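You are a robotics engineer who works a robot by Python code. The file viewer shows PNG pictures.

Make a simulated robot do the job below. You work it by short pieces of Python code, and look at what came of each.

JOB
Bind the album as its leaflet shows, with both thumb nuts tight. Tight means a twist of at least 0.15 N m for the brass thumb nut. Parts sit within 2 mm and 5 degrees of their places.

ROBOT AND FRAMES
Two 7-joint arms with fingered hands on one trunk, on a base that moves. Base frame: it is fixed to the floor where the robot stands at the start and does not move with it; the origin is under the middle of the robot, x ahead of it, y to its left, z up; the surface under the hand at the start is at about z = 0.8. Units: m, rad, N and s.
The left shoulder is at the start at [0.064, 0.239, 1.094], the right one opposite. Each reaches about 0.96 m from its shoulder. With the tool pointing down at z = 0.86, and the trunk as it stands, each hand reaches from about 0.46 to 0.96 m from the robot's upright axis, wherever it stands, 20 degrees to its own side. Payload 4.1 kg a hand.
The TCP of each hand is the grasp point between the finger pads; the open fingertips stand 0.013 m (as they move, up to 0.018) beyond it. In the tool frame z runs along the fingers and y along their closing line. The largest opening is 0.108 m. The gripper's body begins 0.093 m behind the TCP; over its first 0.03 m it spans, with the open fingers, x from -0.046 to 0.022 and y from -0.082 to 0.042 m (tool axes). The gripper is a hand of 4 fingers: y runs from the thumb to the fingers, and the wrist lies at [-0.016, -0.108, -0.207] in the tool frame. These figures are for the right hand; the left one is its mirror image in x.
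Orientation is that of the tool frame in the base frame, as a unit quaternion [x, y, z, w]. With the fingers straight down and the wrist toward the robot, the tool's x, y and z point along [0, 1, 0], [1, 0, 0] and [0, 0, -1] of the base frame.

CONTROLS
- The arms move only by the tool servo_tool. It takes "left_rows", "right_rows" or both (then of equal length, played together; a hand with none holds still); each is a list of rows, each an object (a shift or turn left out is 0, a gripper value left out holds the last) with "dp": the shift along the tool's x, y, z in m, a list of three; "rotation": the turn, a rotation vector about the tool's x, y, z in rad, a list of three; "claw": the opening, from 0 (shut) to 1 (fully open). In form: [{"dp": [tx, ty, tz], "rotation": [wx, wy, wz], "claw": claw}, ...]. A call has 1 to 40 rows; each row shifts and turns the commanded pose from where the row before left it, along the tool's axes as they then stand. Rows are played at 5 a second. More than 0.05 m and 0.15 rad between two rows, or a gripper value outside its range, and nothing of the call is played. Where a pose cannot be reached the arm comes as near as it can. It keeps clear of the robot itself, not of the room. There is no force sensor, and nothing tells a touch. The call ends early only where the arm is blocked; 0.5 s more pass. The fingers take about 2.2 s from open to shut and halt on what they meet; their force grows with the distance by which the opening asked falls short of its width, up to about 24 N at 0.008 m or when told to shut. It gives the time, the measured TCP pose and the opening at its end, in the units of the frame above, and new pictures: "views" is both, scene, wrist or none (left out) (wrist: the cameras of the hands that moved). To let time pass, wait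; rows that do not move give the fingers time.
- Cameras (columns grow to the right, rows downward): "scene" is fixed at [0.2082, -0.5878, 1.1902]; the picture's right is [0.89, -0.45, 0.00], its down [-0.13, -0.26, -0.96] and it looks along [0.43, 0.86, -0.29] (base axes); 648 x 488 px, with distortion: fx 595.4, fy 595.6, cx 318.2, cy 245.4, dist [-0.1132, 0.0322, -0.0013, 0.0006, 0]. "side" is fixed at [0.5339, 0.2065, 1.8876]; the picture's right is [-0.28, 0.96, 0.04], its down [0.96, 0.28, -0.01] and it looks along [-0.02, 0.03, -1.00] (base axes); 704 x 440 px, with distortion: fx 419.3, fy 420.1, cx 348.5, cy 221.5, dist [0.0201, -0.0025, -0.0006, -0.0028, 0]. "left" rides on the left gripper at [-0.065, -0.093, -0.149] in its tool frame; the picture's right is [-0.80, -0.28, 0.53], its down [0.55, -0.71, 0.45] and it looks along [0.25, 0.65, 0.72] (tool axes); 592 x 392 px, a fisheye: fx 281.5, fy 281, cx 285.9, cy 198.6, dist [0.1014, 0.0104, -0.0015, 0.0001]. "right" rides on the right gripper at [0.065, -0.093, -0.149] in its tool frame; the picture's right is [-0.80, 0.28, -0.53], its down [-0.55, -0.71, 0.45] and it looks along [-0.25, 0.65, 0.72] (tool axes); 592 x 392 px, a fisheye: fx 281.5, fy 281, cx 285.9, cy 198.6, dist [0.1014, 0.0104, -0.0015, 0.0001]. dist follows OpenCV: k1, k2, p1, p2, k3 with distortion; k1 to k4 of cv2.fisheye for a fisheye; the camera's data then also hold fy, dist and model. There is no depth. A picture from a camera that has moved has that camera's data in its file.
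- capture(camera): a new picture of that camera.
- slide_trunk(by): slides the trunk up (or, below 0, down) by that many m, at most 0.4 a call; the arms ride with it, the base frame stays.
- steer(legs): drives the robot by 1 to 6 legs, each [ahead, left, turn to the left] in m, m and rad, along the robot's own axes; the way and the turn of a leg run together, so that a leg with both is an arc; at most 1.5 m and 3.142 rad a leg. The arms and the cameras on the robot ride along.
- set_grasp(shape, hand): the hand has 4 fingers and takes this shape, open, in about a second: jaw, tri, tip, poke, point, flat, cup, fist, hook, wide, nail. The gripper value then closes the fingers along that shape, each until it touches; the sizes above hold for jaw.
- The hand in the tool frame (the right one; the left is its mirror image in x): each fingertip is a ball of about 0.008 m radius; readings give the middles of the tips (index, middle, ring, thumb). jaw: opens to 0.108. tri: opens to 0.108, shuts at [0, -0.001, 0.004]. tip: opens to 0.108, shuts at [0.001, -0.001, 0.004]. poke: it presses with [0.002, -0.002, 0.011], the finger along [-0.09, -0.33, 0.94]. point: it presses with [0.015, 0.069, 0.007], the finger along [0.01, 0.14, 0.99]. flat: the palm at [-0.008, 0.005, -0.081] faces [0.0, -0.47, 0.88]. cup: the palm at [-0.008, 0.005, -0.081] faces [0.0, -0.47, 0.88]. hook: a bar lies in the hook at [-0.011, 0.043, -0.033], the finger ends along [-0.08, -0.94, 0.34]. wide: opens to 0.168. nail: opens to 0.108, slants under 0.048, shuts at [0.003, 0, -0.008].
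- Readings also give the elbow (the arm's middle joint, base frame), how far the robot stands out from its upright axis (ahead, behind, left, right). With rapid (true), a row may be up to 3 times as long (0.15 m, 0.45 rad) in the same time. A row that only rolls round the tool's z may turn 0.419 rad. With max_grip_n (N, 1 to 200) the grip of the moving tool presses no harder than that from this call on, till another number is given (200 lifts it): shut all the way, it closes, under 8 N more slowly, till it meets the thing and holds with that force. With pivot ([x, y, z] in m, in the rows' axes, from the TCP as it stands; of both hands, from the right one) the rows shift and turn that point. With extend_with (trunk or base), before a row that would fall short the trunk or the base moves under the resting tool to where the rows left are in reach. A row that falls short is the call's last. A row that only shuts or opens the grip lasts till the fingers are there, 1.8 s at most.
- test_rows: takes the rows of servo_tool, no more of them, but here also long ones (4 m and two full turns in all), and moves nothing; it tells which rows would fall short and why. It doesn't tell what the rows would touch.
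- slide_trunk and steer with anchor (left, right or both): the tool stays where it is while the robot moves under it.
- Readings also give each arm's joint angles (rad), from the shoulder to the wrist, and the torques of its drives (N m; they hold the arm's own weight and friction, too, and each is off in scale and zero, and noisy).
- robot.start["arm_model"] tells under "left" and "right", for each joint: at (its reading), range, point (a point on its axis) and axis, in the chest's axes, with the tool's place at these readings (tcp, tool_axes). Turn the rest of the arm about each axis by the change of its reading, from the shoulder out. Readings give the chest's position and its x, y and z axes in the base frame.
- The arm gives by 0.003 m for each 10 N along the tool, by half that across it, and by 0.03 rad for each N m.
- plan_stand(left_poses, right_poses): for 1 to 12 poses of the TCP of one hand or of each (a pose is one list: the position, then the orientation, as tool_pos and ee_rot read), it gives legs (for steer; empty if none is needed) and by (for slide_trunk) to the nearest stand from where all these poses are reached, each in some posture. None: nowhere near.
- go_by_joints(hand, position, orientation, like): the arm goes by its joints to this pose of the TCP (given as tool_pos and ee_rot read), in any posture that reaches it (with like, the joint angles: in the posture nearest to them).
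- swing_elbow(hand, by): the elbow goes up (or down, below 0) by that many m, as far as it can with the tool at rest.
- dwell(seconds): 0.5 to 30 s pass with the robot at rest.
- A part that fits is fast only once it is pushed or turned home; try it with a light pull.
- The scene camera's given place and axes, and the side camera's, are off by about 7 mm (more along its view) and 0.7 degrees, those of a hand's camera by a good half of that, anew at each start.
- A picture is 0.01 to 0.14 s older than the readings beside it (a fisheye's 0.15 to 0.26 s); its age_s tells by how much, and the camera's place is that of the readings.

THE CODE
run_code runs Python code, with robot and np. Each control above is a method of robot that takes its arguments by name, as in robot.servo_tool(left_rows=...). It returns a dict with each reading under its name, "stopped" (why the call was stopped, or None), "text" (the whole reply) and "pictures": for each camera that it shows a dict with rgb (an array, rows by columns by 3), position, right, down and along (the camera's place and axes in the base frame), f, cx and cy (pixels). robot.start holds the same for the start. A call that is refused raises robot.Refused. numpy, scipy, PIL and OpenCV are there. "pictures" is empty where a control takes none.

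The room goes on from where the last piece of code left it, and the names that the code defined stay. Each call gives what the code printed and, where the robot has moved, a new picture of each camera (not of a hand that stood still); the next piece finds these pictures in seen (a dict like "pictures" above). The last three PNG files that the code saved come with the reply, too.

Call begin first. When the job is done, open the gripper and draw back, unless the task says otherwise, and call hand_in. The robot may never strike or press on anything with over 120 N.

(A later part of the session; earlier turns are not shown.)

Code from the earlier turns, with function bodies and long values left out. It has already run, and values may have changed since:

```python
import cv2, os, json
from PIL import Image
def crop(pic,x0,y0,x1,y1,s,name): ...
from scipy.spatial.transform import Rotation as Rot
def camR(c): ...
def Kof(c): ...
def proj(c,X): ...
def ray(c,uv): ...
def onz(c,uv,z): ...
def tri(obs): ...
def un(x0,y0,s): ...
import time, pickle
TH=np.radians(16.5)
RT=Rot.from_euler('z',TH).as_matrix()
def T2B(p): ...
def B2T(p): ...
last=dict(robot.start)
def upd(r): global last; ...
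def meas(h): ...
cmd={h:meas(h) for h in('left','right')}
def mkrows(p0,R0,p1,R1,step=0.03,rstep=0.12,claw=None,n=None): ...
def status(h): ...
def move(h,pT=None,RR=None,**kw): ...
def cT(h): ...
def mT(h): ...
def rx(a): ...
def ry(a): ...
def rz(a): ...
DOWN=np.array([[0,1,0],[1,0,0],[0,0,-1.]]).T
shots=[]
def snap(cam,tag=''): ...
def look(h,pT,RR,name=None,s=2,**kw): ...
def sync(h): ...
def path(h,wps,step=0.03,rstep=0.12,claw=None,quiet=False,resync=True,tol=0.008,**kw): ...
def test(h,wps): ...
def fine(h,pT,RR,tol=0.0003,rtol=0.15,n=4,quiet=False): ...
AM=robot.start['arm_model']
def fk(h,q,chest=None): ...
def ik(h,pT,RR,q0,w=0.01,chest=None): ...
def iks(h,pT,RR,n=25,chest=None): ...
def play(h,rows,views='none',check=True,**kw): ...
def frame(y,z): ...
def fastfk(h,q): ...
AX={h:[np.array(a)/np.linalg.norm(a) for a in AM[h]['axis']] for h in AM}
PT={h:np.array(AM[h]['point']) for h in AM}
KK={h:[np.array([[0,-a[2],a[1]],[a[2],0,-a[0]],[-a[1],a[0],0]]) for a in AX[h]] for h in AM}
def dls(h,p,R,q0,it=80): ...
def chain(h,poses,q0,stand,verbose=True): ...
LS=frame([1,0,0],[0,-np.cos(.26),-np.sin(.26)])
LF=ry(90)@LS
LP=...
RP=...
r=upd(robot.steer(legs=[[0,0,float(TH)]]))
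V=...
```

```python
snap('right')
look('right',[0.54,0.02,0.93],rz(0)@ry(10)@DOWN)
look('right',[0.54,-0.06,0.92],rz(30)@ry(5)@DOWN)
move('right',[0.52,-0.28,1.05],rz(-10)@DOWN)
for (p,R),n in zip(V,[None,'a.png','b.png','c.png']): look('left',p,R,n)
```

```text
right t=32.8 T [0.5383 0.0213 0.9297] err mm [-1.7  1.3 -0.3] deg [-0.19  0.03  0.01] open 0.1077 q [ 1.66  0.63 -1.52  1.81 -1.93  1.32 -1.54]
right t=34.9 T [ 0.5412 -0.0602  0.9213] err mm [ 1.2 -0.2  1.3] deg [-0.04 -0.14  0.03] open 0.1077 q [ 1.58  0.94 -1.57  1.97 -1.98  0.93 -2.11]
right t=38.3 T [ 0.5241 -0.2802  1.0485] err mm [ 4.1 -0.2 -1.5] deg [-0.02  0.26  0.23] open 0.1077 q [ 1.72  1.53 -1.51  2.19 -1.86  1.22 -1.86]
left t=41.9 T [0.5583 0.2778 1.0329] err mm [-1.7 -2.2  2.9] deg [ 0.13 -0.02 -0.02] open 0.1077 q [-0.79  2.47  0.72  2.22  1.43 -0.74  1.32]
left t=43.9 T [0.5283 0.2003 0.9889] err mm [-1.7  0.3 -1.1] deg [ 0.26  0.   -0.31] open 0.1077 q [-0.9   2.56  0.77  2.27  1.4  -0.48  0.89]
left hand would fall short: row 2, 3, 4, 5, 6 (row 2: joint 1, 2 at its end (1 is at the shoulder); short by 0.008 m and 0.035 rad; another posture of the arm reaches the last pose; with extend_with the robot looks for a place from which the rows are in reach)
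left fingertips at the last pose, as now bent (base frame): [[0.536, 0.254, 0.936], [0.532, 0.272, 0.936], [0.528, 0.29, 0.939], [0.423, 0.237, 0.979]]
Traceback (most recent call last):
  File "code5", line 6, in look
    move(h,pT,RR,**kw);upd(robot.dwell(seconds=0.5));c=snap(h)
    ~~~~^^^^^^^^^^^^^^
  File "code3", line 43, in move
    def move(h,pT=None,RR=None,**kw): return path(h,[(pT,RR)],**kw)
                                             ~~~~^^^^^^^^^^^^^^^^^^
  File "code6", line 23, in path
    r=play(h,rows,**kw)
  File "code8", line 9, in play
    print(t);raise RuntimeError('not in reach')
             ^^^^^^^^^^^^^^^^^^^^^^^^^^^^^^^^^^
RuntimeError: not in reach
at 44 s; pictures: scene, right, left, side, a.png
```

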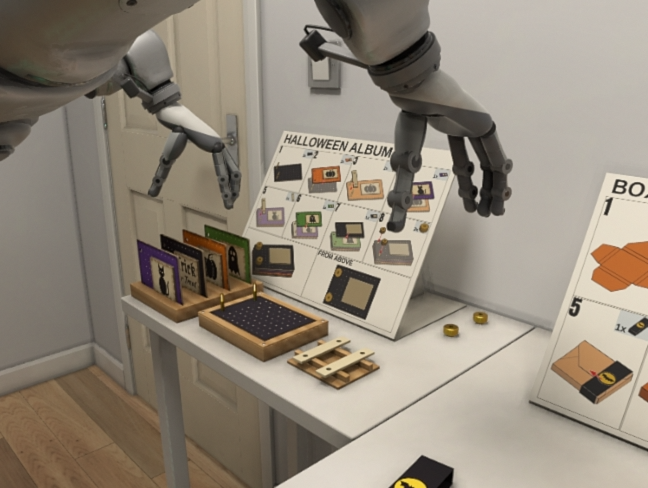

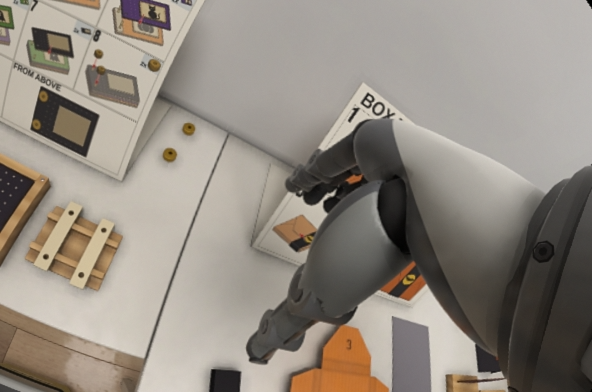

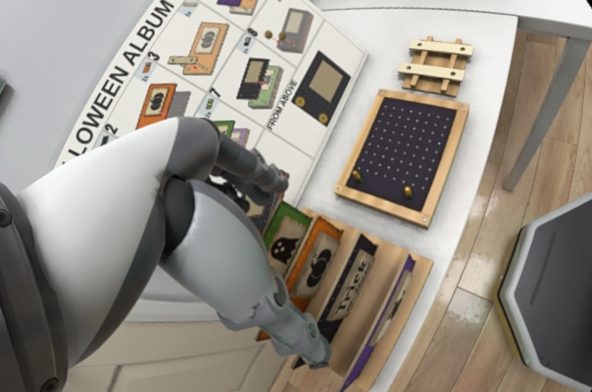

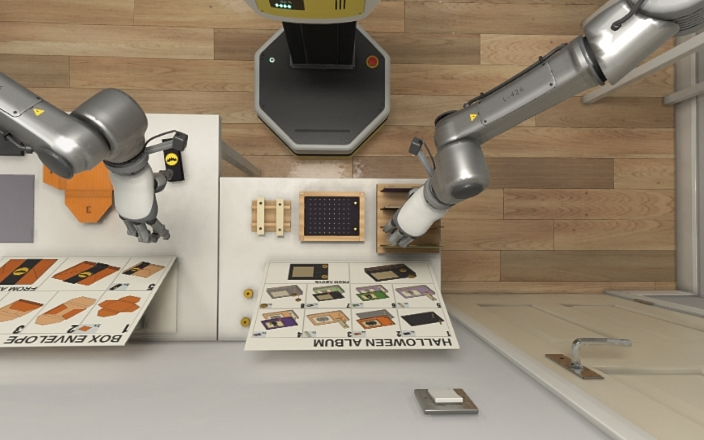

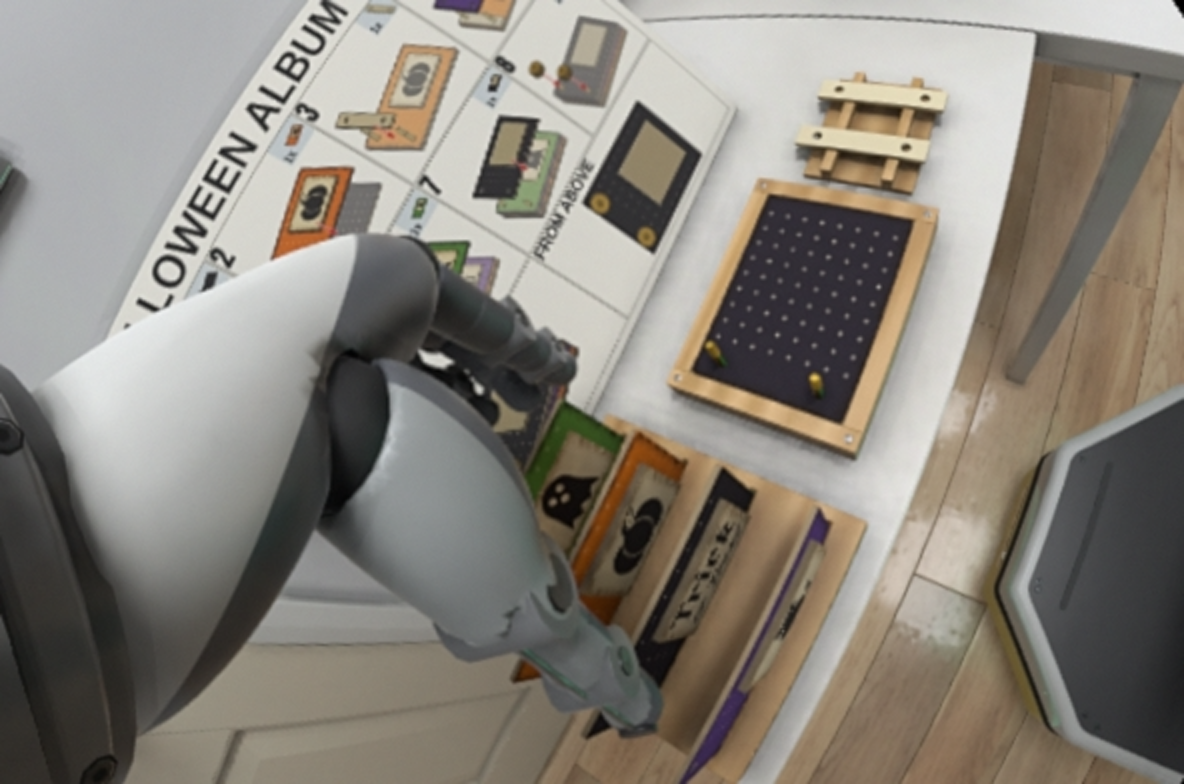

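```python
print(B2T(last['left_elbow']))
r=upd(robot.swing_elbow(hand='left',by=-0.25));print(r['text'][:200]);sync('left');status('left');print(B2T(last['left_elbow']))
print(test('left',V[2:]))
```

```text
[0.2761 0.4621 1.4015]
time: 45.4
left_tool_pos: [0.4481, 0.343, 0.9879]
left_ee_rot: [0.809, 0.581, -0.05, -0.072]
left_opening: 0.1077
left_shape: jaw
left_fingertips: [[-0.0089, 0.0613, 0.0031], [0.0102, 0.0621, 0.0041],
left t=45.4 T [0.5271 0.2016 0.9879] err mm [0. 0. 0.] deg [0. 0. 0.] open 0.1077 q [-1.16  2.47  1.08  2.26  1.38 -0.68  0.83]
[0.2747 0.4972 1.3494]
left hand would fall short: row 1, 2 (row 1: joint 1, 2 at its end (1 is at the shoulder); short by 0.078 m and 0.471 rad; another posture of the arm reaches the last pose; with extend_with the robot looks for a place from which the rows are in reach)
left fingertips at the last pose, as now bent (base frame): [[0.556, 0.254, 0.947], [0.542, 0.267, 0.946], [0.528, 0.279, 0.95], [0.469, 0.17, 0.97]]
at 45 s; pictures: scene, side
```

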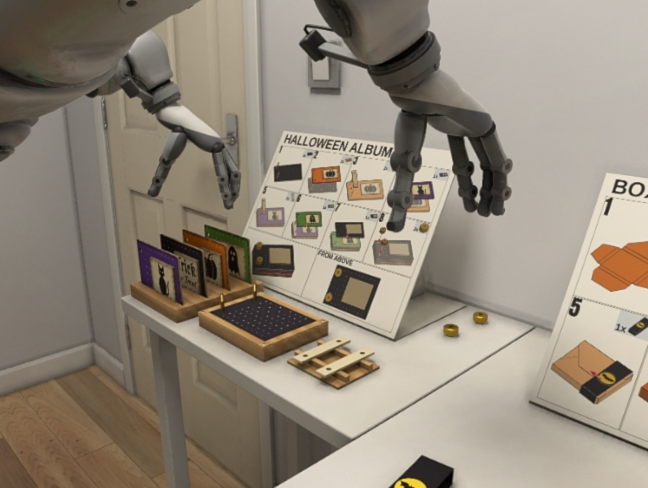

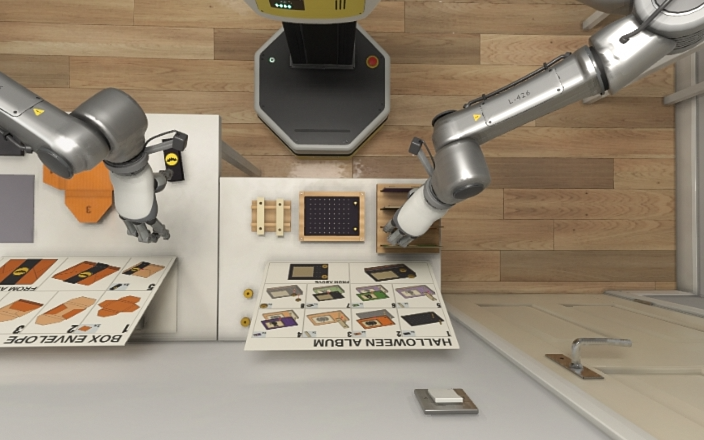

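```python
def stand_now():
    c=B2T(last['chest position']);return (c[0],c[1],np.degrees(last['robot x, y, heading'][2]-TH),c[2])
def solve(h,p,R,q0):
    bu,bv,hd,cz=stand_now();Rb=rz(hd);return dls(h,Rb.T@(np.array(p)-np.array([bu,bv,cz])),Rb.T@R,q0)
def gbj(h,p,R,like):
    r=upd(robot.go_by_joints(hand=h,position=T2B(p).tolist(),orientation=Rot.from_matrix(RT@R).as_quat().tolist(),like=[float(x) for x in like]))
    cmd[h]=(T2B(p),RT@R);status(h);return r
Rq=rz(-30)@ry(10)@DOWN
print(test('left',[([0.54,0.30,1.06],Rq),([0.54,0.45,1.08],Rq)]))
path('left',[([0.54,0.30,1.06],Rq),([0.54,0.45,1.08],Rq)])
q,e,m=solve('left',[0.54,0.42,1.05],Rq,[0.9,1.1,-1.0,2.1,1.1,-1.1,0.5]);print(q,e,m)
r=gbj('left',[0.54,0.42,1.05],Rq,q);print(B2T(last['left_elbow']))
print(test('left',V[1:]))
```

```text
every row is in reach
left fingertips at the last pose, as now bent (base frame): [[0.446, 0.562, 1.065], [0.451, 0.58, 1.065], [0.456, 0.598, 1.069], [0.333, 0.605, 1.088]]
left t=48.8 T [0.5395 0.4499 1.0806] err mm [-0.5 -0.1  0.6] deg [-0.52 -0.07 -0.08] open 0.1077 q [-0.82  2.09  0.88  1.91  2.02 -0.94 -0.04]
[ 0.8972  1.6973 -0.7387  2.0977  1.7224 -1.1181  0.1728] 4.742874840267547e-16 0.4155754923683559
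left t=52.4 T [0.5403 0.4195 1.05  ] err mm [ 0.3 -0.5  0. ] deg [-0.06 -0.01 -0.11] open 0.1077 q [ 0.87  1.71 -0.71  2.12  1.72 -1.11  0.18]
[0.1655 0.6047 1.259 ]
every row is in reach
left fingertips at the last pose, as now bent (base frame): [[0.554, 0.255, 0.945], [0.54, 0.268, 0.945], [0.526, 0.28, 0.949], [0.468, 0.171, 0.968]]
at 52 s; pictures: scene, left, side
```

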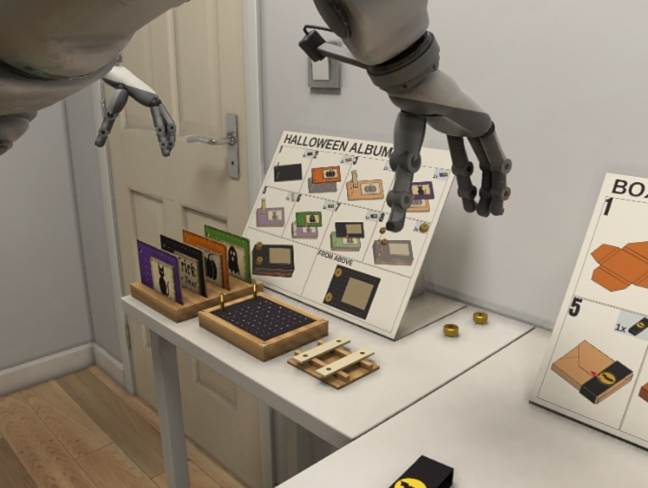

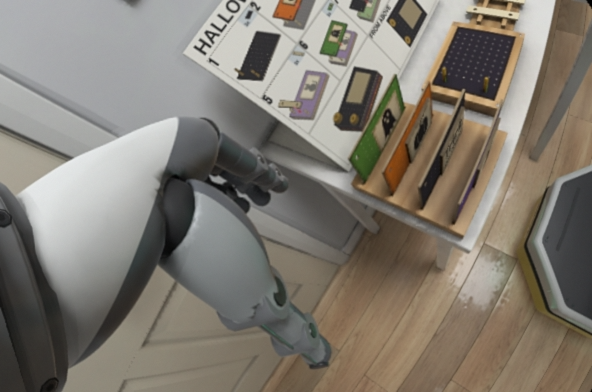

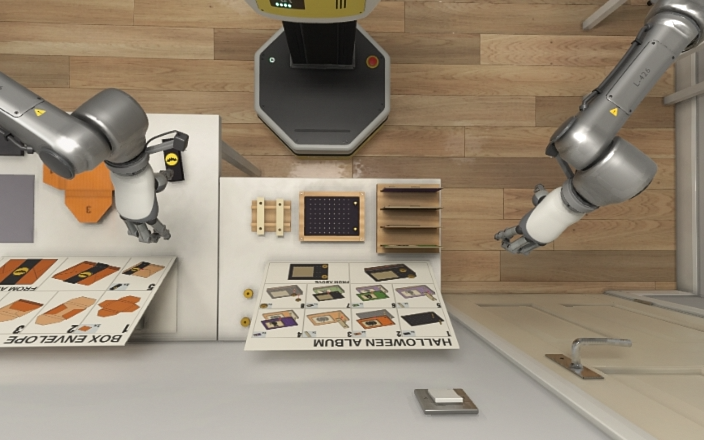

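```python
snap('left')
look('left',[0.54,0.19,0.97],rz(-65)@ry(0)@DOWN)
look('left',[0.53,0.10,0.96],rz(0)@ry(20)@DOWN,'a.png')
look('left',[0.56,0.05,0.95],rz(35)@ry(10)@DOWN,'b.png')
look('left',[0.54,0.07,0.92],rz(-30)@ry(15)@DOWN,'c.png')
look('left',[0.54,0.13,0.98],rz(-10)@ry(-15)@DOWN)
```

```text
left t=55.2 T [0.54   0.1916 0.9702] err mm [-0.   1.6  0.2] deg [-0.01  0.11  0.08] open 0.1077 q [ 0.91  1.27 -0.82  2.28  1.5  -1.01  0.05]
left t=58.3 T [0.5298 0.0994 0.9589] err mm [-0.2 -0.6 -1.1] deg [ 0.11  0.07 -0.  ] open 0.1077 q [ 1.18  0.87 -1.04  2.26  1.19 -1.71  1.55]
left t=60.5 T [0.5598 0.0491 0.95  ] err mm [-0.2 -0.9  0. ] deg [-0.18 -0.11  0.08] open 0.1077 q [ 1.49  0.73 -1.42  2.17  1.19 -1.74  2.35]
left t=63.7 T [0.5421 0.0706 0.9194] err mm [ 2.1  0.6 -0.6] deg [0.01 0.15 0.07] open 0.1077 q [ 1.39  0.93 -1.46  2.23  1.09 -1.19  1.18]
left t=66.0 T [0.5384 0.1309 0.9815] err mm [-1.6  0.9  1.5] deg [ 0.09  0.1  -0.2 ] open 0.1077 q [ 0.61  0.62 -0.68  2.52  0.26 -1.82  0.97]
at 67 s; pictures: scene, left, side, a.png, b.png, c.png
```

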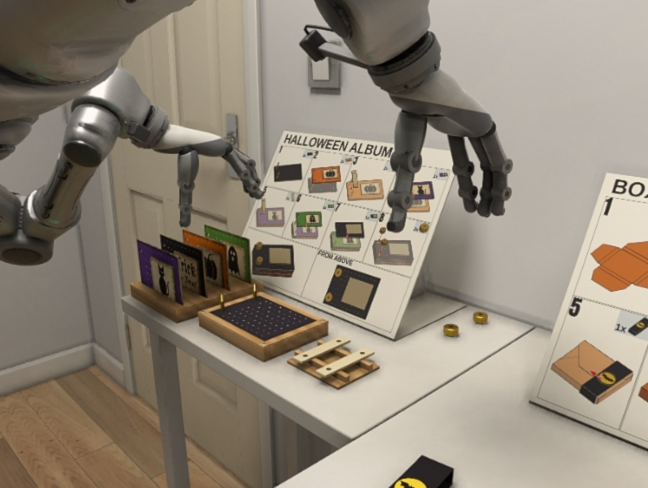

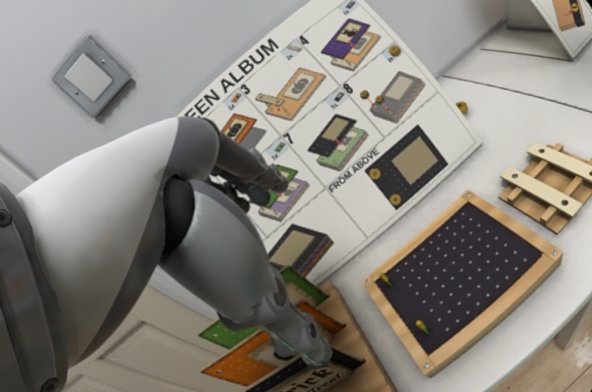

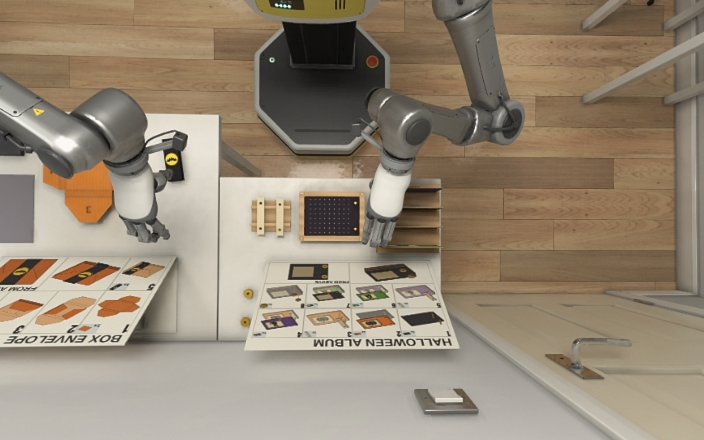

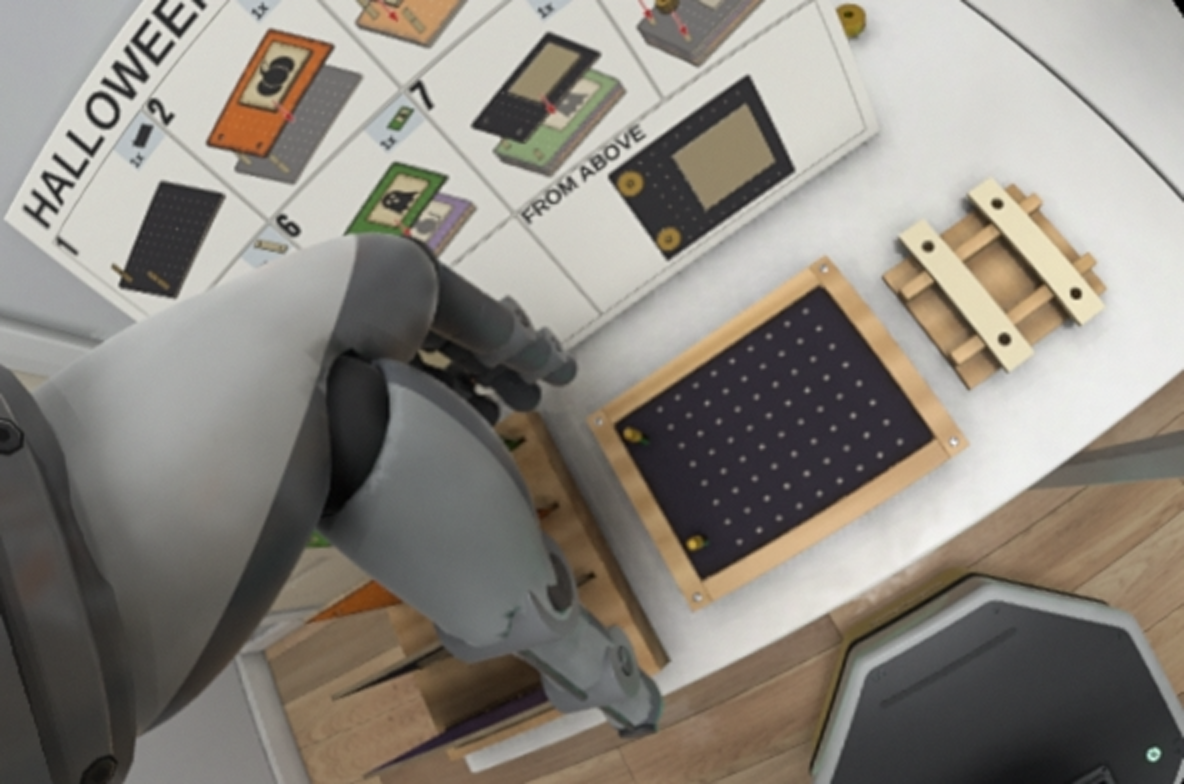

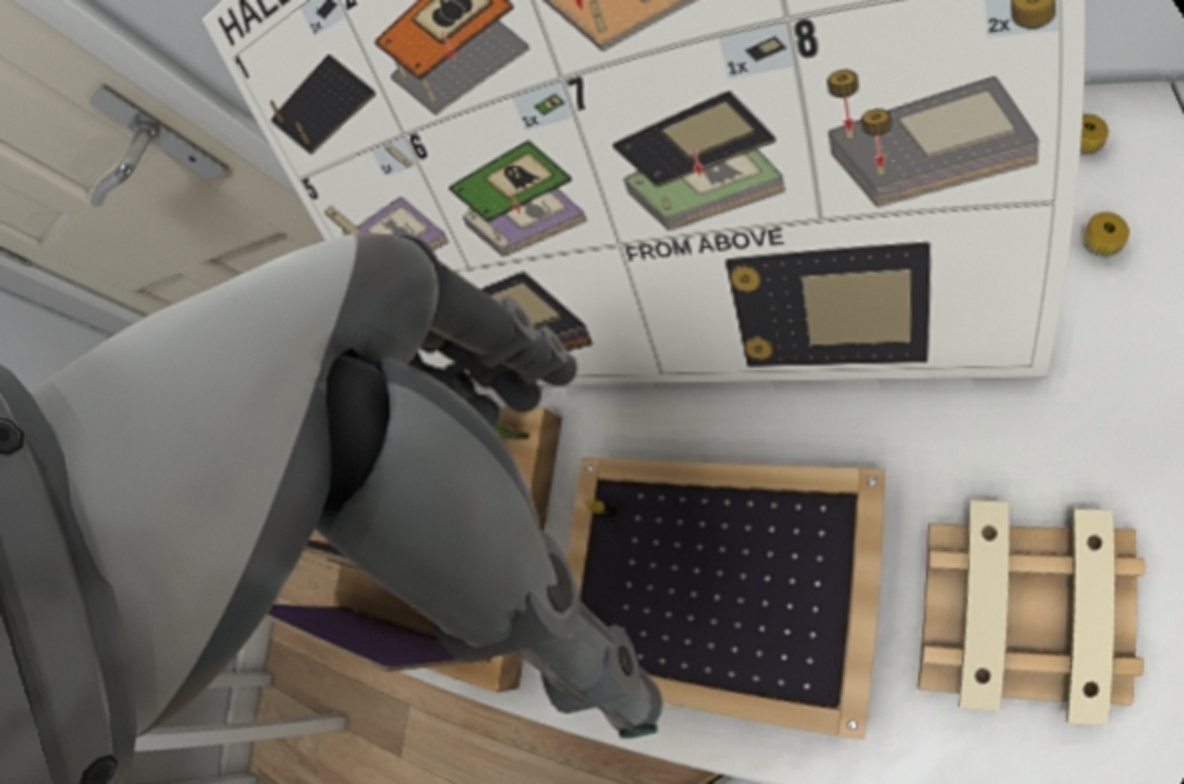

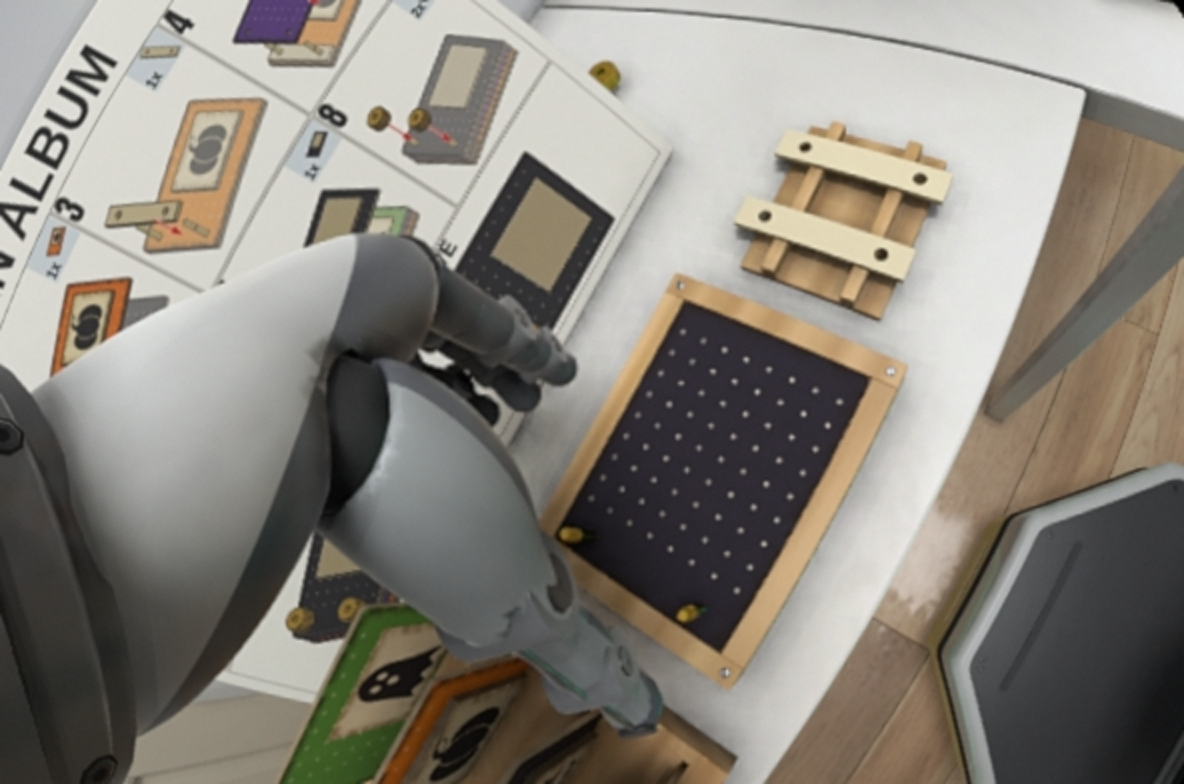

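```python
CORR={k:np.zeros(6) for k in('left','right','scene','side')}
NOM={'right':(np.array([0.065,-0.093,-0.149]),None),'left':(np.array([-0.065,-0.093,-0.149]),None)}
# nominal mount from shots
for h in('left','right'):
    ps=[];Rs=[]
    for s in shots:
        if s['cam']==h:
            p,R=s[h+'_pose'];ps.append(R.T@(s['position']-p));Rs.append(R.T@camR(s).T)
    NOM[h]=(np.mean(ps,0),Rot.from_matrix(Rs).mean().as_matrix());print(h,NOM[h][0],np.std(ps,0)*1000,np.degrees(np.std((Rot.from_matrix(Rs)*Rot.from_matrix(NOM[h][1]).inv()).as_rotvec(),0)))
def camT(s,corr=None,dpose=None):
    k=s['cam'];x=CORR[k] if corr is None else corr
    R=RT.T@camR(s).T;p=B2T(s['position'])
    p=p+R@x[:3];R=R@cv2.Rodrigues(np.array(x[3:],float))[0]
    if dpose is None: dpose=s.get('dpose')
    if dpose is not None:
        c0=B2T(s[k+'_pose'][0]) if k in('left','right') else p
        D=cv2.Rodrigues(np.array(dpose[3:],float))[0];p=c0+D@(p-c0)+dpose[:3];R=D@R
    c={a:s[a] for a in('f','fy','cx','cy','dist','model','rgb','cam')}
    c.update(position=p,right=R[:,0],down=R[:,1],along=R[:,2]);return c
poly=np.array([(281,185),(288,163),(315,145),(353,123),(380,113),(430,126),(540,186),(560,168),(620,160),(620,392),(508,392),(498,350),(450,312),(410,270),(367,305),(357,327),(312,337),(302,357),(268,367),(243,362),(245,335),(283,290),(298,260),(308,235),(322,216),(303,210)],float)
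def maskof(s):
    m=np.full(s['rgb'].shape[:2],255,np.uint8)
    if s['cam'] in('left','right'):
        q=poly.copy()
        if s['cam']=='left': q[:,0]=571.8-q[:,0]
        cv2.fillPoly(m,[q.astype(np.int32)],0)
    return m
def rect(c,o,a,b,W,H,res,img=None,interp=cv2.INTER_CUBIC):
    j,i=np.meshgrid(np.arange(W),np.arange(H))
    X=np.array(o)+res*(j.reshape(-1,1)*np.array(a)+i.reshape(-1,1)*np.array(b))
    uv=proj(c,X).reshape(H,W,2).astype(np.float32)
    return cv2.remap(c['rgb'] if img is None else img,uv[...,0],uv[...,1],interp,borderValue=0)
for k in('scene','side'):
    snap(k)
lb=np.array([-(0.804-0.659),0,-(1.066-0.80)]);lb/=np.linalg.norm(lb)
PL={'jig':([0.615,0.145,0.822],[0,-1,0],[-1,0,0],400,300,0.0005),
    'sp':([0.60,-0.06,0.818],[0,-1,0],[-1,0,0],220,240,0.0005),
    'leaf':([0.804,0.298,1.066],[0,-1,0],lb,560,410,0.00075)}
ims=[rect(camT(s),*PL['jig'])//1 for s in shots]
ims=[cv2.putText(cv2.resize(im,(240,180),interpolation=cv2.INTER_AREA),'%d %s'%(i,shots[i]['cam']),(3,14),0,0.5,(255,0,0),1) for i,im in enumerate(ims)]
while len(ims)%5: ims.append(ims[0]*0)
Image.fromarray(np.vstack([np.hstack(ims[i:i+5]) for i in range(0,len(ims),5)])).save('a.png')
ims=[rect(camT(s),*PL['leaf'])//1 for s in shots]
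ims=[cv2.putText(cv2.resize(im,(240,180),interpolation=cv2.INTER_AREA),'%d %s'%(i,shots[i]['cam']),(3,14),0,0.5,(255,0,0),1) for i,im in enumerate(ims)]
while len(ims)%5: ims.append(ims[0]*0)
Image.fromarray(np.vstack([np.hstack(ims[i:i+5]) for i in range(0,len(ims),5)])).save('b.png')
```

```text
left [-0.0654 -0.0939 -0.1493] [0.637  0.8402 0.937 ] [0.0364 0.063  0.0615]
right [ 0.066  -0.0928 -0.148 ] [0.9102 1.0414 0.9062] [0.0751 0.0667 0.0936]
at 67 s; pictures: a.png, b.png
```

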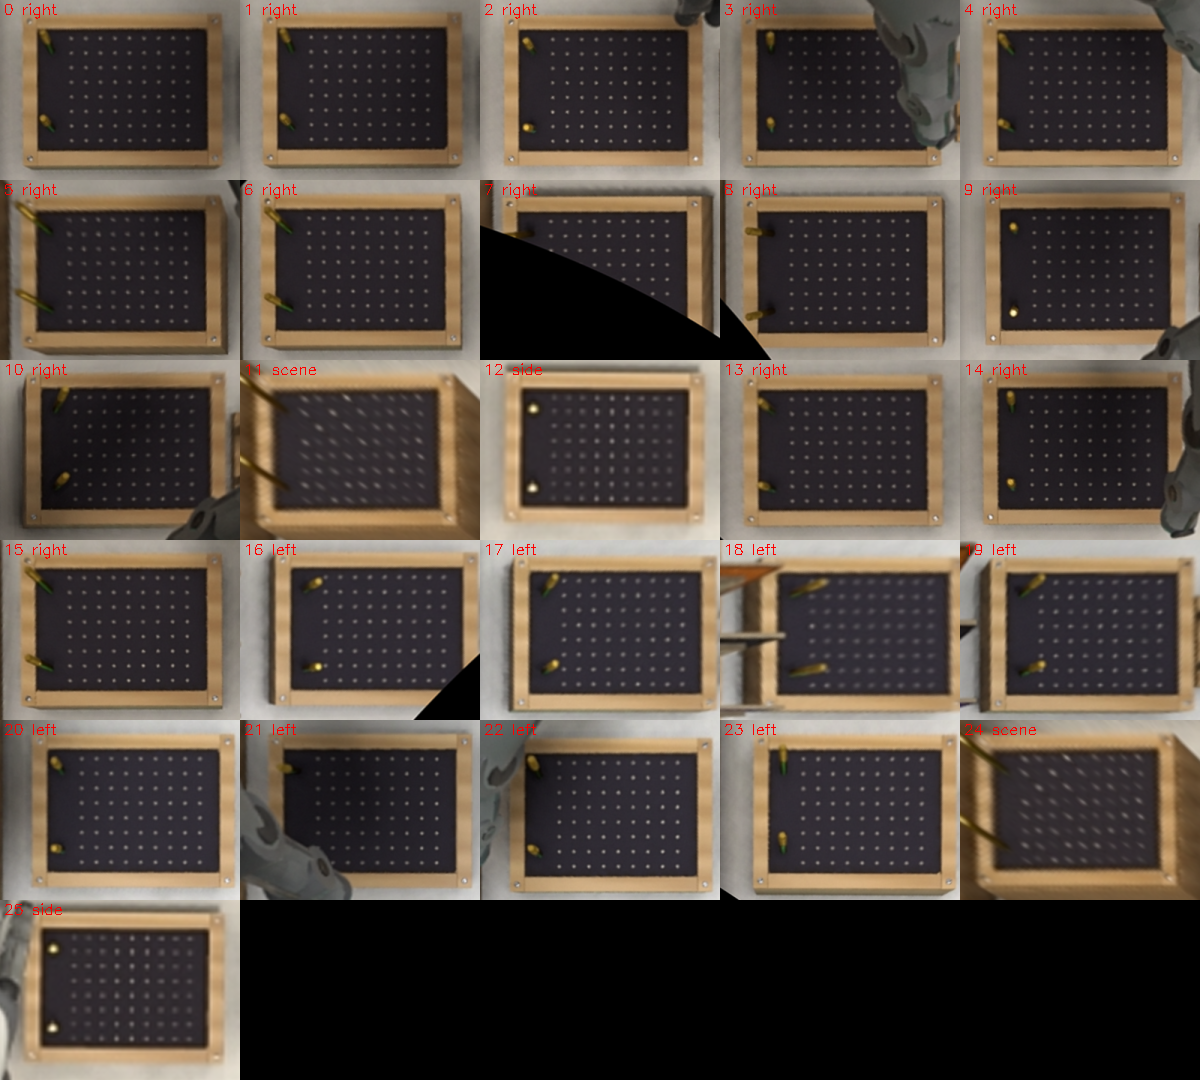

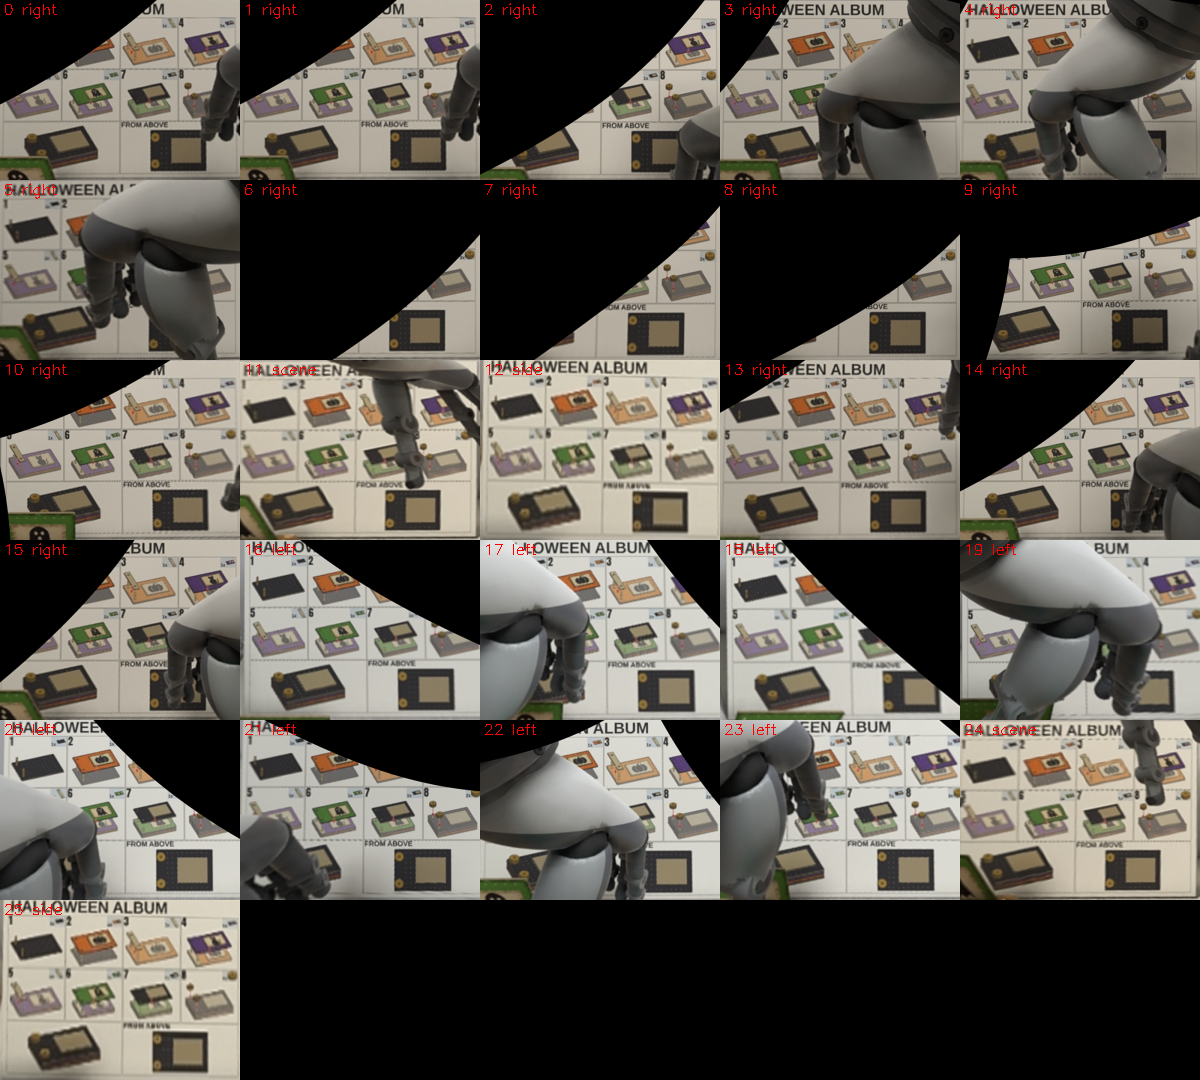

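```python
for i in(0,1): print(shots[i]['position'],shots[i]['right'],shots[i]['right_pose'][0])
def gray(im): return cv2.cvtColor(im,cv2.COLOR_RGB2GRAY).astype(np.float32)
def subpk(r):
    _,mx,_,(x,y)=cv2.minMaxLoc(r)
    if x in(0,r.shape[1]-1) or y in(0,r.shape[0]-1): return None
    dx=0.5*(r[y,x-1]-r[y,x+1])/(r[y,x-1]-2*r[y,x]+r[y,x+1]);dy=0.5*(r[y-1,x]-r[y+1,x])/(r[y-1,x]-2*r[y,x]+r[y+1,x])
    return x+dx,y+dy,mx
def match_all(ids,ref,plane,feats,hw,sr,thr=0.85,coarse=True):
    o,a,b,W,H,res=plane;o,a,b=map(np.array,(o,a,b))
    R0=cv2.GaussianBlur(gray(rect(camT(shots[ref]),*plane)),(0,0),1.0);obs=[]
    for i in ids:
        c=camT(shots[i]);G=cv2.GaussianBlur(gray(rect(c,*plane)),(0,0),1.0);M=rect(c,*plane,img=maskof(shots[i]),interp=cv2.INTER_NEAREST)
        pad=60;Gp=cv2.copyMakeBorder(G,pad,pad,pad,pad,cv2.BORDER_CONSTANT);Mp=cv2.copyMakeBorder(M,pad,pad,pad,pad,cv2.BORDER_CONSTANT)
        ox=oy=0
        if coarse:
            best=-2
            for dy in range(-30,31,2):
                for dx in range(-30,31,2):
                    g=Gp[pad+dy:pad+dy+H:3,pad+dx:pad+dx+W:3];m=Mp[pad+dy:pad+dy+H:3,pad+dx:pad+dx+W:3]>0
                    if m.sum()<300: continue
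                    cc=np.corrcoef(g[m],R0[::3,::3][m])[0,1]
                    if cc>best: best,ox,oy=cc,dx,dy
        for k,(x,y) in enumerate(feats):
            x=int(x);y=int(y);t=R0[y-hw:y+hw+1,x-hw:x+hw+1]
            X=x+ox+pad;Y=y+oy+pad
            r=cv2.matchTemplate(Gp[Y-hw-sr:Y+hw+sr+1,X-hw-sr:X+hw+sr+1],t,cv2.TM_CCOEFF_NORMED);pk=subpk(r)
            if pk is None or pk[2]<thr: continue
            xx=x+ox+pk[0]-sr;yy=y+oy+pk[1]-sr
            if Mp[int(yy)+pad-hw:int(yy)+pad+hw+1,int(xx)+pad-hw:int(xx)+pad+hw+1].min()==0: continue
            obs.append((i,k,proj(c,o+res*(xx*a+yy*b))[0]))
    return obs,[o+res*(int(x)*a+int(y)*b) for x,y in feats]
def feats_of(ref,plane,n,md,hw,roi=None):
    G=gray(rect(camT(shots[ref]),*plane));M=rect(camT(shots[ref]),*plane,img=maskof(shots[ref]),interp=cv2.INTER_NEAREST)
    M=cv2.erode(M,np.ones((2*hw+3,2*hw+3),np.uint8),borderValue=0)
    if roi is not None: M&=roi
    return cv2.goodFeaturesToTrack(G,n,0.02,md,mask=M,blockSize=9)[:,0]
ids=[i for i in range(len(shots)) if i not in(24,25)]
def dots_of(ref):
    G=gray(rect(camT(shots[ref]),*PL['jig']));D=cv2.GaussianBlur(G,(0,0),1.5)-cv2.GaussianBlur(G,(0,0),5)
    Bg=cv2.dilate(cv2.medianBlur(G.astype(np.uint8),15),np.ones((9,9),np.uint8))
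    m=(D==cv2.dilate(D,np.ones((15,15))))&(D>8)&(Bg<70);y,x=np.nonzero(m)
    return np.array([(a,b) for a,b in zip(x,y) if a>105])
def gather(coarse=True):
    OBS=[];PTS=[];grp=[]
    fj=dots_of(13);fl=feats_of(13,PL['leaf'],70,25,14)
    G=cv2.GaussianBlur(gray(rect(camT(shots[8]),*PL['sp'])),(0,0),3)
    D=cv2.GaussianBlur(G,(0,0),8)-G;y,x=np.nonzero((D==cv2.dilate(D,np.ones((41,41))))&(cv2.GaussianBlur(G,(0,0),8)>100));o=np.argsort(-D[y,x])[:4];fs=np.c_[x[o],y[o]]
    for nm,ref,f,hw,sr in(('jig',13,fj,8,7),('leaf',13,fl,14,8),('sp',8,fs,12,8)):
        ob,pt=match_all(ids,ref,PL[nm],f,hw,sr,coarse=coarse)
        OBS+=[(i,k+len(PTS),uv) for i,k,uv in ob if not(nm=='jig' and shots[i]['cam']=='scene')];PTS+=pt;grp+=[nm]*len(pt);print(nm,len(pt),len(ob))
    return OBS,np.array(PTS),np.array(grp)
OBS,PTS,GRP=gather()
print(np.bincount([o[0] for o in OBS]),PTS[GRP=='sp'])
```

```text
[0.4018 0.1493 1.1299] [ 0.498  -0.685   0.5319] [0.5089 0.111  0.9818]
[0.402  0.1493 1.13  ] [ 0.498  -0.6851  0.5318] [0.509  0.111  0.9818]
jig 72 1603
leaf 70 811
sp 4 58
[121 120  92  88  94  88  81  50  82 104 128  49 145 146 108 108 110 117  71  85 107 114 106 122] [[ 0.51   -0.0895  0.818 ]
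 [ 0.507  -0.1375  0.818 ]
 [ 0.5735 -0.0895  0.818 ]
 [ 0.571  -0.137   0.818 ]]
at 67 s; pictures: none, as the robot has not moved
```

```python
from scipy.sparse import lil_matrix
CAMS=['left','right','scene','side']
def BA(OBS,PTS,sp=0.0008,sr=0.002):
    hs=[i for i in ids if shots[i]['cam'] in('left','right')];hi={i:k for k,i in enumerate(hs)}
    by={}
    for i,k,uv in OBS: by.setdefault(i,[]).append((k,uv))
    by={i:(np.array([k for k,_ in v]),np.array([uv for _,uv in v])) for i,v in by.items()}
    n0=24;n1=n0+6*len(hs);x0=np.r_[np.concatenate([CORR[k] for k in CAMS]),np.zeros(6*len(hs)),PTS.ravel()]
    pr=np.r_[np.tile([.004]*3+[.007]*3,2),np.tile([.01]*3+[.012]*3,2),np.tile([sp]*3+[sr]*3,len(hs))]
    def f(x):
        X=x[n1:].reshape(-1,3);out=[]
        for i,(ks,uv) in by.items():
            ci=CAMS.index(shots[i]['cam']);dp=x[n0+6*hi[i]:n0+6*hi[i]+6] if i in hi else np.zeros(6)
            out.append(((proj(camT(shots[i],x[6*ci:6*ci+6],dp),X[ks])-uv)/0.25).ravel())
        return np.r_[np.concatenate(out),x[:n1]/pr,(X-PTS).ravel()/0.05]
    m=len(f(x0));S=lil_matrix((m,len(x0)),dtype=int);r=0
    for i,(ks,uv) in by.items():
        ci=CAMS.index(shots[i]['cam'])
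        S[r:r+2*len(ks),6*ci:6*ci+6]=1
        if i in hi: S[r:r+2*len(ks),n0+6*hi[i]:n0+6*hi[i]+6]=1
        for k in ks: S[r:r+2,n1+3*k:n1+3*k+3]=1;r+=2
    nobs=r
    for j in range(len(x0)): S[r+j,j]=1
    from scipy.optimize._numdiff import approx_derivative,group_columns
    S=S.tocsr();g=group_columns(S);x=x0.copy()
    for it in range(10):
        F=f(x);J=approx_derivative(f,x,method='2-point',abs_step=1e-7,sparsity=(S,g)).toarray()
        w=np.ones(m);e=np.hypot(F[0:nobs:2],F[1:nobs:2]);w[:nobs]=np.repeat(1/(1+(e/(30 if it<2 else 2))**2),2)
        H=J.T@(J*w[:,None]);x-=np.linalg.solve(H,J.T@(w*F))
    F=f(x);e=np.hypot(F[0:nobs:2],F[1:nobs:2])*.25;sd=np.sqrt(np.diag(np.linalg.inv(H)))
    print('median px',np.median(e),'frac>1',(e>1).mean())
    for j,k in enumerate(CAMS): print(k,x[6*j:6*j+3]*1000,np.degrees(x[6*j+3:6*j+6]),'sd',sd[6*j:6*j+3]*1000)
    return x[:24].reshape(4,6),{i:x[n0+6*hi[i]:n0+6*hi[i]+6] for i in hs},x[n1:].reshape(-1,3)
t0=time.time();cc,dp,X=BA(OBS,PTS);print(time.time()-t0)
for j,k in enumerate(CAMS): CORR[k]=cc[j].copy()
for i in dp:
    s=shots[i];h=s['cam'];p,R=s[h+'_pose'];d=B2T(p+R@NOM[h][0]-s['position'])
    s['dpose']=dp[i];print(i,h,np.round(dp[i][:3]*1000,1),np.round(np.degrees(dp[i][3:]),2),'tcp-derived minus cam',np.round(d*1000,1))
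print(X[GRP=='sp'],X[GRP=='jig'].mean(0),X[GRP=='jig'].std(0))
```

```text
median px 0.06891086625318545 frac>1 0.0
left [-2.1494  2.6087  5.2649] [-0.1204 -0.1262  0.304 ] sd [0.6273 0.5869 0.814 ]
right [ 1.0851  0.9663 -0.525 ] [-0.316   0.0916  0.3008] sd [0.6181 0.5161 0.7604]
scene [ 0.0129 -3.0788 -7.1862] [-0.1759  0.3316  0.4548] sd [2.0171 1.8536 1.7198]
side [0.9227 1.2153 2.1702] [ 0.2311 -0.0995 -0.2081] sd [1.4861 1.5882 1.7297]
4.642179012298584
0 right [ 0.9 -0.5 -0.4] [-0.02  0.01 -0.03] tcp-derived minus cam [-0.2 -0.7  0.3]
1 right [-0.1 -0.8 -0.3] [0.02 0.04 0.01] tcp-derived minus cam [-0.3 -0.7  0.2]
2 right [0.5 0.6 0.6] [-0.05 -0.02  0.14] tcp-derived minus cam [0.6 0.5 0.7]
3 right [-0.2 -1.  -0. ] [-0.05 -0.06 -0.03] tcp-derived minus cam [-1.9 -1.3 -0.5]
4 right [-1.1  0.   0.3] [ 0.02  0.08 -0.02] tcp-derived minus cam [-0.8 -1.8  0.3]
5 right [-0.3 -0.4  0.9] [ 0.13 -0.05 -0.07] tcp-derived minus cam [-0.3 -1.1  0.4]
6 right [-0.1 -0.6 -0.1] [0.03 0.03 0.04] tcp-derived minus cam [ 0.7 -0.4 -0.2]
7 right [-0.8  0.1  0.5] [0.07 0.02 0.03] tcp-derived minus cam [0.  0.1 0.7]
8 right [0.4 0.3 0.5] [ 0.05 -0.02 -0.03] tcp-derived minus cam [ 1.1 -1.2  0.5]
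9 right [ 0.2 -0.2 -0.9] [ 0.04  0.06 -0.1 ] tcp-derived minus cam [ 1.3 -0.3 -1.1]
10 right [0.7 0.  0.7] [-0.02 -0.04  0.01] tcp-derived minus cam [2.  1.6 1.6]
13 right [0.1 0.8 0.1] [-0.16 -0.05 -0.01] tcp-derived minus cam [ 1.1 -0.9 -0.1]
14 right [-0.4 -1.1 -0.2] [ 0.12  0.04 -0.03] tcp-derived minus cam [-0.2  0.3 -1.8]
15 right [-0.1  0.5 -1.4] [-0.06  0.06  0.01] tcp-derived minus cam [-0.6  1.  -1.3]
16 left [-1.2 -1.  -0.4] [-0.01 -0.02 -0.06] tcp-derived minus cam [-0.3 -1.  -0.6]
17 left [-0.6  0.4 -0. ] [-0.02 -0.    0.01] tcp-derived minus cam [-0.5 -0.4 -0.2]
18 left [ 0.5  0.6 -0.3] [ 0.04 -0.14  0.01] tcp-derived minus cam [0.4 0.  0.1]
19 left [-1.5  0.   1. ] [ 0.06  0.07 -0.06] tcp-derived minus cam [-0.3  0.3  2.1]
20 left [0.1 0.8 0.2] [-0.02  0.    0.07] tcp-derived minus cam [-1.1  0.6  0.2]
21 left [ 1.9  0.6 -1.1] [-0.04  0.   -0.  ] tcp-derived minus cam [ 0.6  0.  -1.2]
22 left [ 1.1 -0.1  0.9] [ 0.04 -0.06 -0.05] tcp-derived minus cam [2.1 0.1 0.2]
23 left [ 0.   0.9 -0.8] [-0.03  0.06  0.05] tcp-derived minus cam [-0.7  0.4 -1. ]
[[ 0.5091 -0.0912  0.8184]
 [ 0.5058 -0.1393  0.8185]
 [ 0.5729 -0.0915  0.8185]
 [ 0.5699 -0.1392  0.8185]] [0.539  0.0346 0.8255] [0.0275 0.0309 0.    ]
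at 67 s; pictures: none, as the robot has not moved
```

```python
def avgpose(s):
    h=s['cam']
    if h in('left','right') and not s.get('avg'):
        p,R=s[h+'_pose'];pc=p+R@NOM[h][0];Rc=R@NOM[h][1]
        s['position']=(s['position']+pc)/2;Rm=Rot.from_matrix([Rc,camR(s).T]).mean().as_matrix()
        s['right'],s['down'],s['along']=Rm.T;s['avg']=True
for s in shots: avgpose(s)
PL['jig']=([0.615,0.145,0.8255],)+PL['jig'][1:]
cc,dp,X=BA(OBS,X,sp=0.0005,sr=0.001)
for j,k in enumerate(CAMS): CORR[k]=cc[j].copy()
for i in dp: shots[i]['dpose']=dp[i]
L=X[GRP=='leaf'];c0=L.mean(0);n=np.linalg.svd(L-c0)[2][2];print('leaf',c0,n,np.std((L-c0)@n))
o=np.array(PL['leaf'][0]);o=o-n*((o-c0)@n);a=np.array([0,-1.,0]);a-=n*(a@n);a/=np.linalg.norm(a);b=np.cross(n,a);b*=np.sign(-b[2])
PL['leaf']=(o,a,b)+PL['leaf'][3:]
PL['jig']=([0.615,0.145,X[GRP=='jig'][:,2].mean()],)+PL['jig'][1:];PL['sp']=([0.60,-0.06,X[GRP=='sp'][:,2].mean()],)+PL['sp'][1:]
OBS,PTS,GRP=gather(coarse=False)
cc,dp,X=BA(OBS,PTS,sp=0.0005,sr=0.001)
for j,k in enumerate(CAMS): CORR[k]=cc[j].copy()
for i in dp: shots[i]['dpose']=dp[i]
print(np.std([dp[i] for i in dp],0)*1000)
print(X[GRP=='sp'],X[GRP=='jig'].mean(0),np.abs(X-PTS).max(0))
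def views(X,idl,half=0.02,size=240,marks=None,lines=None,name='a.png',cols=5,gain=1.0):
    ims=[]
    for i in idl:
        c=camT(shots[i]) if isinstance(i,(int,np.integer)) else i
        X=np.array(X,float);d=X-c['position'];D=np.linalg.norm(d);d/=D
        a=np.cross(d,[0,0,1.]) if abs(d[2])<0.98 else np.array([0,-1.,0]);a-=d*(a@d);a/=np.linalg.norm(a);b=np.cross(d,a)
        res=2*half/size;im=rect(c,X-half*(a+b),a,b,size,size,res)
        im=np.ascontiguousarray((255*np.clip(im/255.*gain,0,1)**0.75).astype(np.uint8))
        def px(Y):
            Y=np.atleast_2d(Y)-c['position'];Y=Y*(D/(Y@d))[:,None];return np.c_[Y@a,Y@b]/res+size/2
        if marks is not None:
            for p in px(marks): cv2.circle(im,tuple(np.round(p*16).astype(int)),24,(255,0,0),-1,cv2.LINE_AA,4)
        for l in (lines or []): cv2.polylines(im,[np.round(px(l)*16).astype(np.int32)],False,(0,255,255),1,cv2.LINE_AA,4)
        cv2.putText(im,'%s %s'%(i if isinstance(i,(int,np.integer)) else '',c['cam']),(3,14),0,0.5,(255,0,0),1);ims.append(im)
    cols=min(cols,len(ims))
    while len(ims)%cols: ims.append(ims[0]*0)
    Image.fromarray(np.vstack([np.hstack(ims[i:i+cols]) for i in range(0,len(ims),cols)])).save(name)
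def circ(c,r,ax=2,n=33):
    t=np.linspace(0,2*np.pi,n);P_=np.zeros((n,3));i,j=[k for k in range(3) if k!=ax];P_[:,i]=r*np.cos(t);P_[:,j]=r*np.sin(t);return P_+np.array(c)
pn=np.array([0.5075,0.099,0.0]);
views(pn+[0,0,0.84],[2,4,5,6,8,9,10,14,15,17,19,20,22,23,11],0.025,marks=[pn+[0,0,z] for z in(0.8255,0.8355,0.8455,0.8555)])
Image.fromarray(np.hstack([rect(camT(shots[i]),[0.615,0.145,0.8255],[0,-1,0],[-1,0,0],800,600,0.00025) for i in(9,20)])).save('b.png')
```

```text
median px 0.06942440167399098 frac>1 0.0
left [-1.8658  1.919   5.2761] [-0.1812 -0.1586  0.2717] sd [0.4104 0.3843 0.5355]
right [ 1.762   1.2615 -0.2264] [-0.2687  0.0521  0.2597] sd [0.4052 0.3392 0.5023]
scene [ 1.6261 -2.7493 -7.8477] [-0.1638  0.2695  0.4566] sd [1.7815 1.6654 1.3408]
side [-0.0829  1.6962  1.6598] [ 0.2409 -0.071  -0.2781] sd [1.3254 1.3879 1.1932]
leaf [0.7389 0.071  0.9529] [-0.866   0.002   0.5001] 0.00010180627321888055
jig 72 1628
leaf 70 827
sp 4 62
median px 0.06380507723595298 frac>1 0.0
left [-1.848   1.9195  5.2831] [-0.1808 -0.1591  0.2738] sd [0.4091 0.383  0.5347]
right [ 1.7654  1.2559 -0.2248] [-0.272   0.0519  0.2588] sd [0.4044 0.3388 0.5015]
scene [ 1.6234 -2.7348 -7.8621] [-0.1662  0.2698  0.4467] sd [1.2154 1.2824 1.2004]
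side [-0.263   1.6518  1.7393] [ 0.2393 -0.0625 -0.2833] sd [1.2733 1.3583 1.1865]
[0.5881 0.5113 0.4093 0.8063 0.5266 0.6041]
[[ 0.5094 -0.0917  0.8181]
 [ 0.5065 -0.1396  0.8182]
 [ 0.5734 -0.0921  0.8182]
 [ 0.5704 -0.1401  0.8182]] [0.5393 0.034  0.8254] [0.0002 0.0003 0.0002]
at 67 s; pictures: a.png, b.png
```

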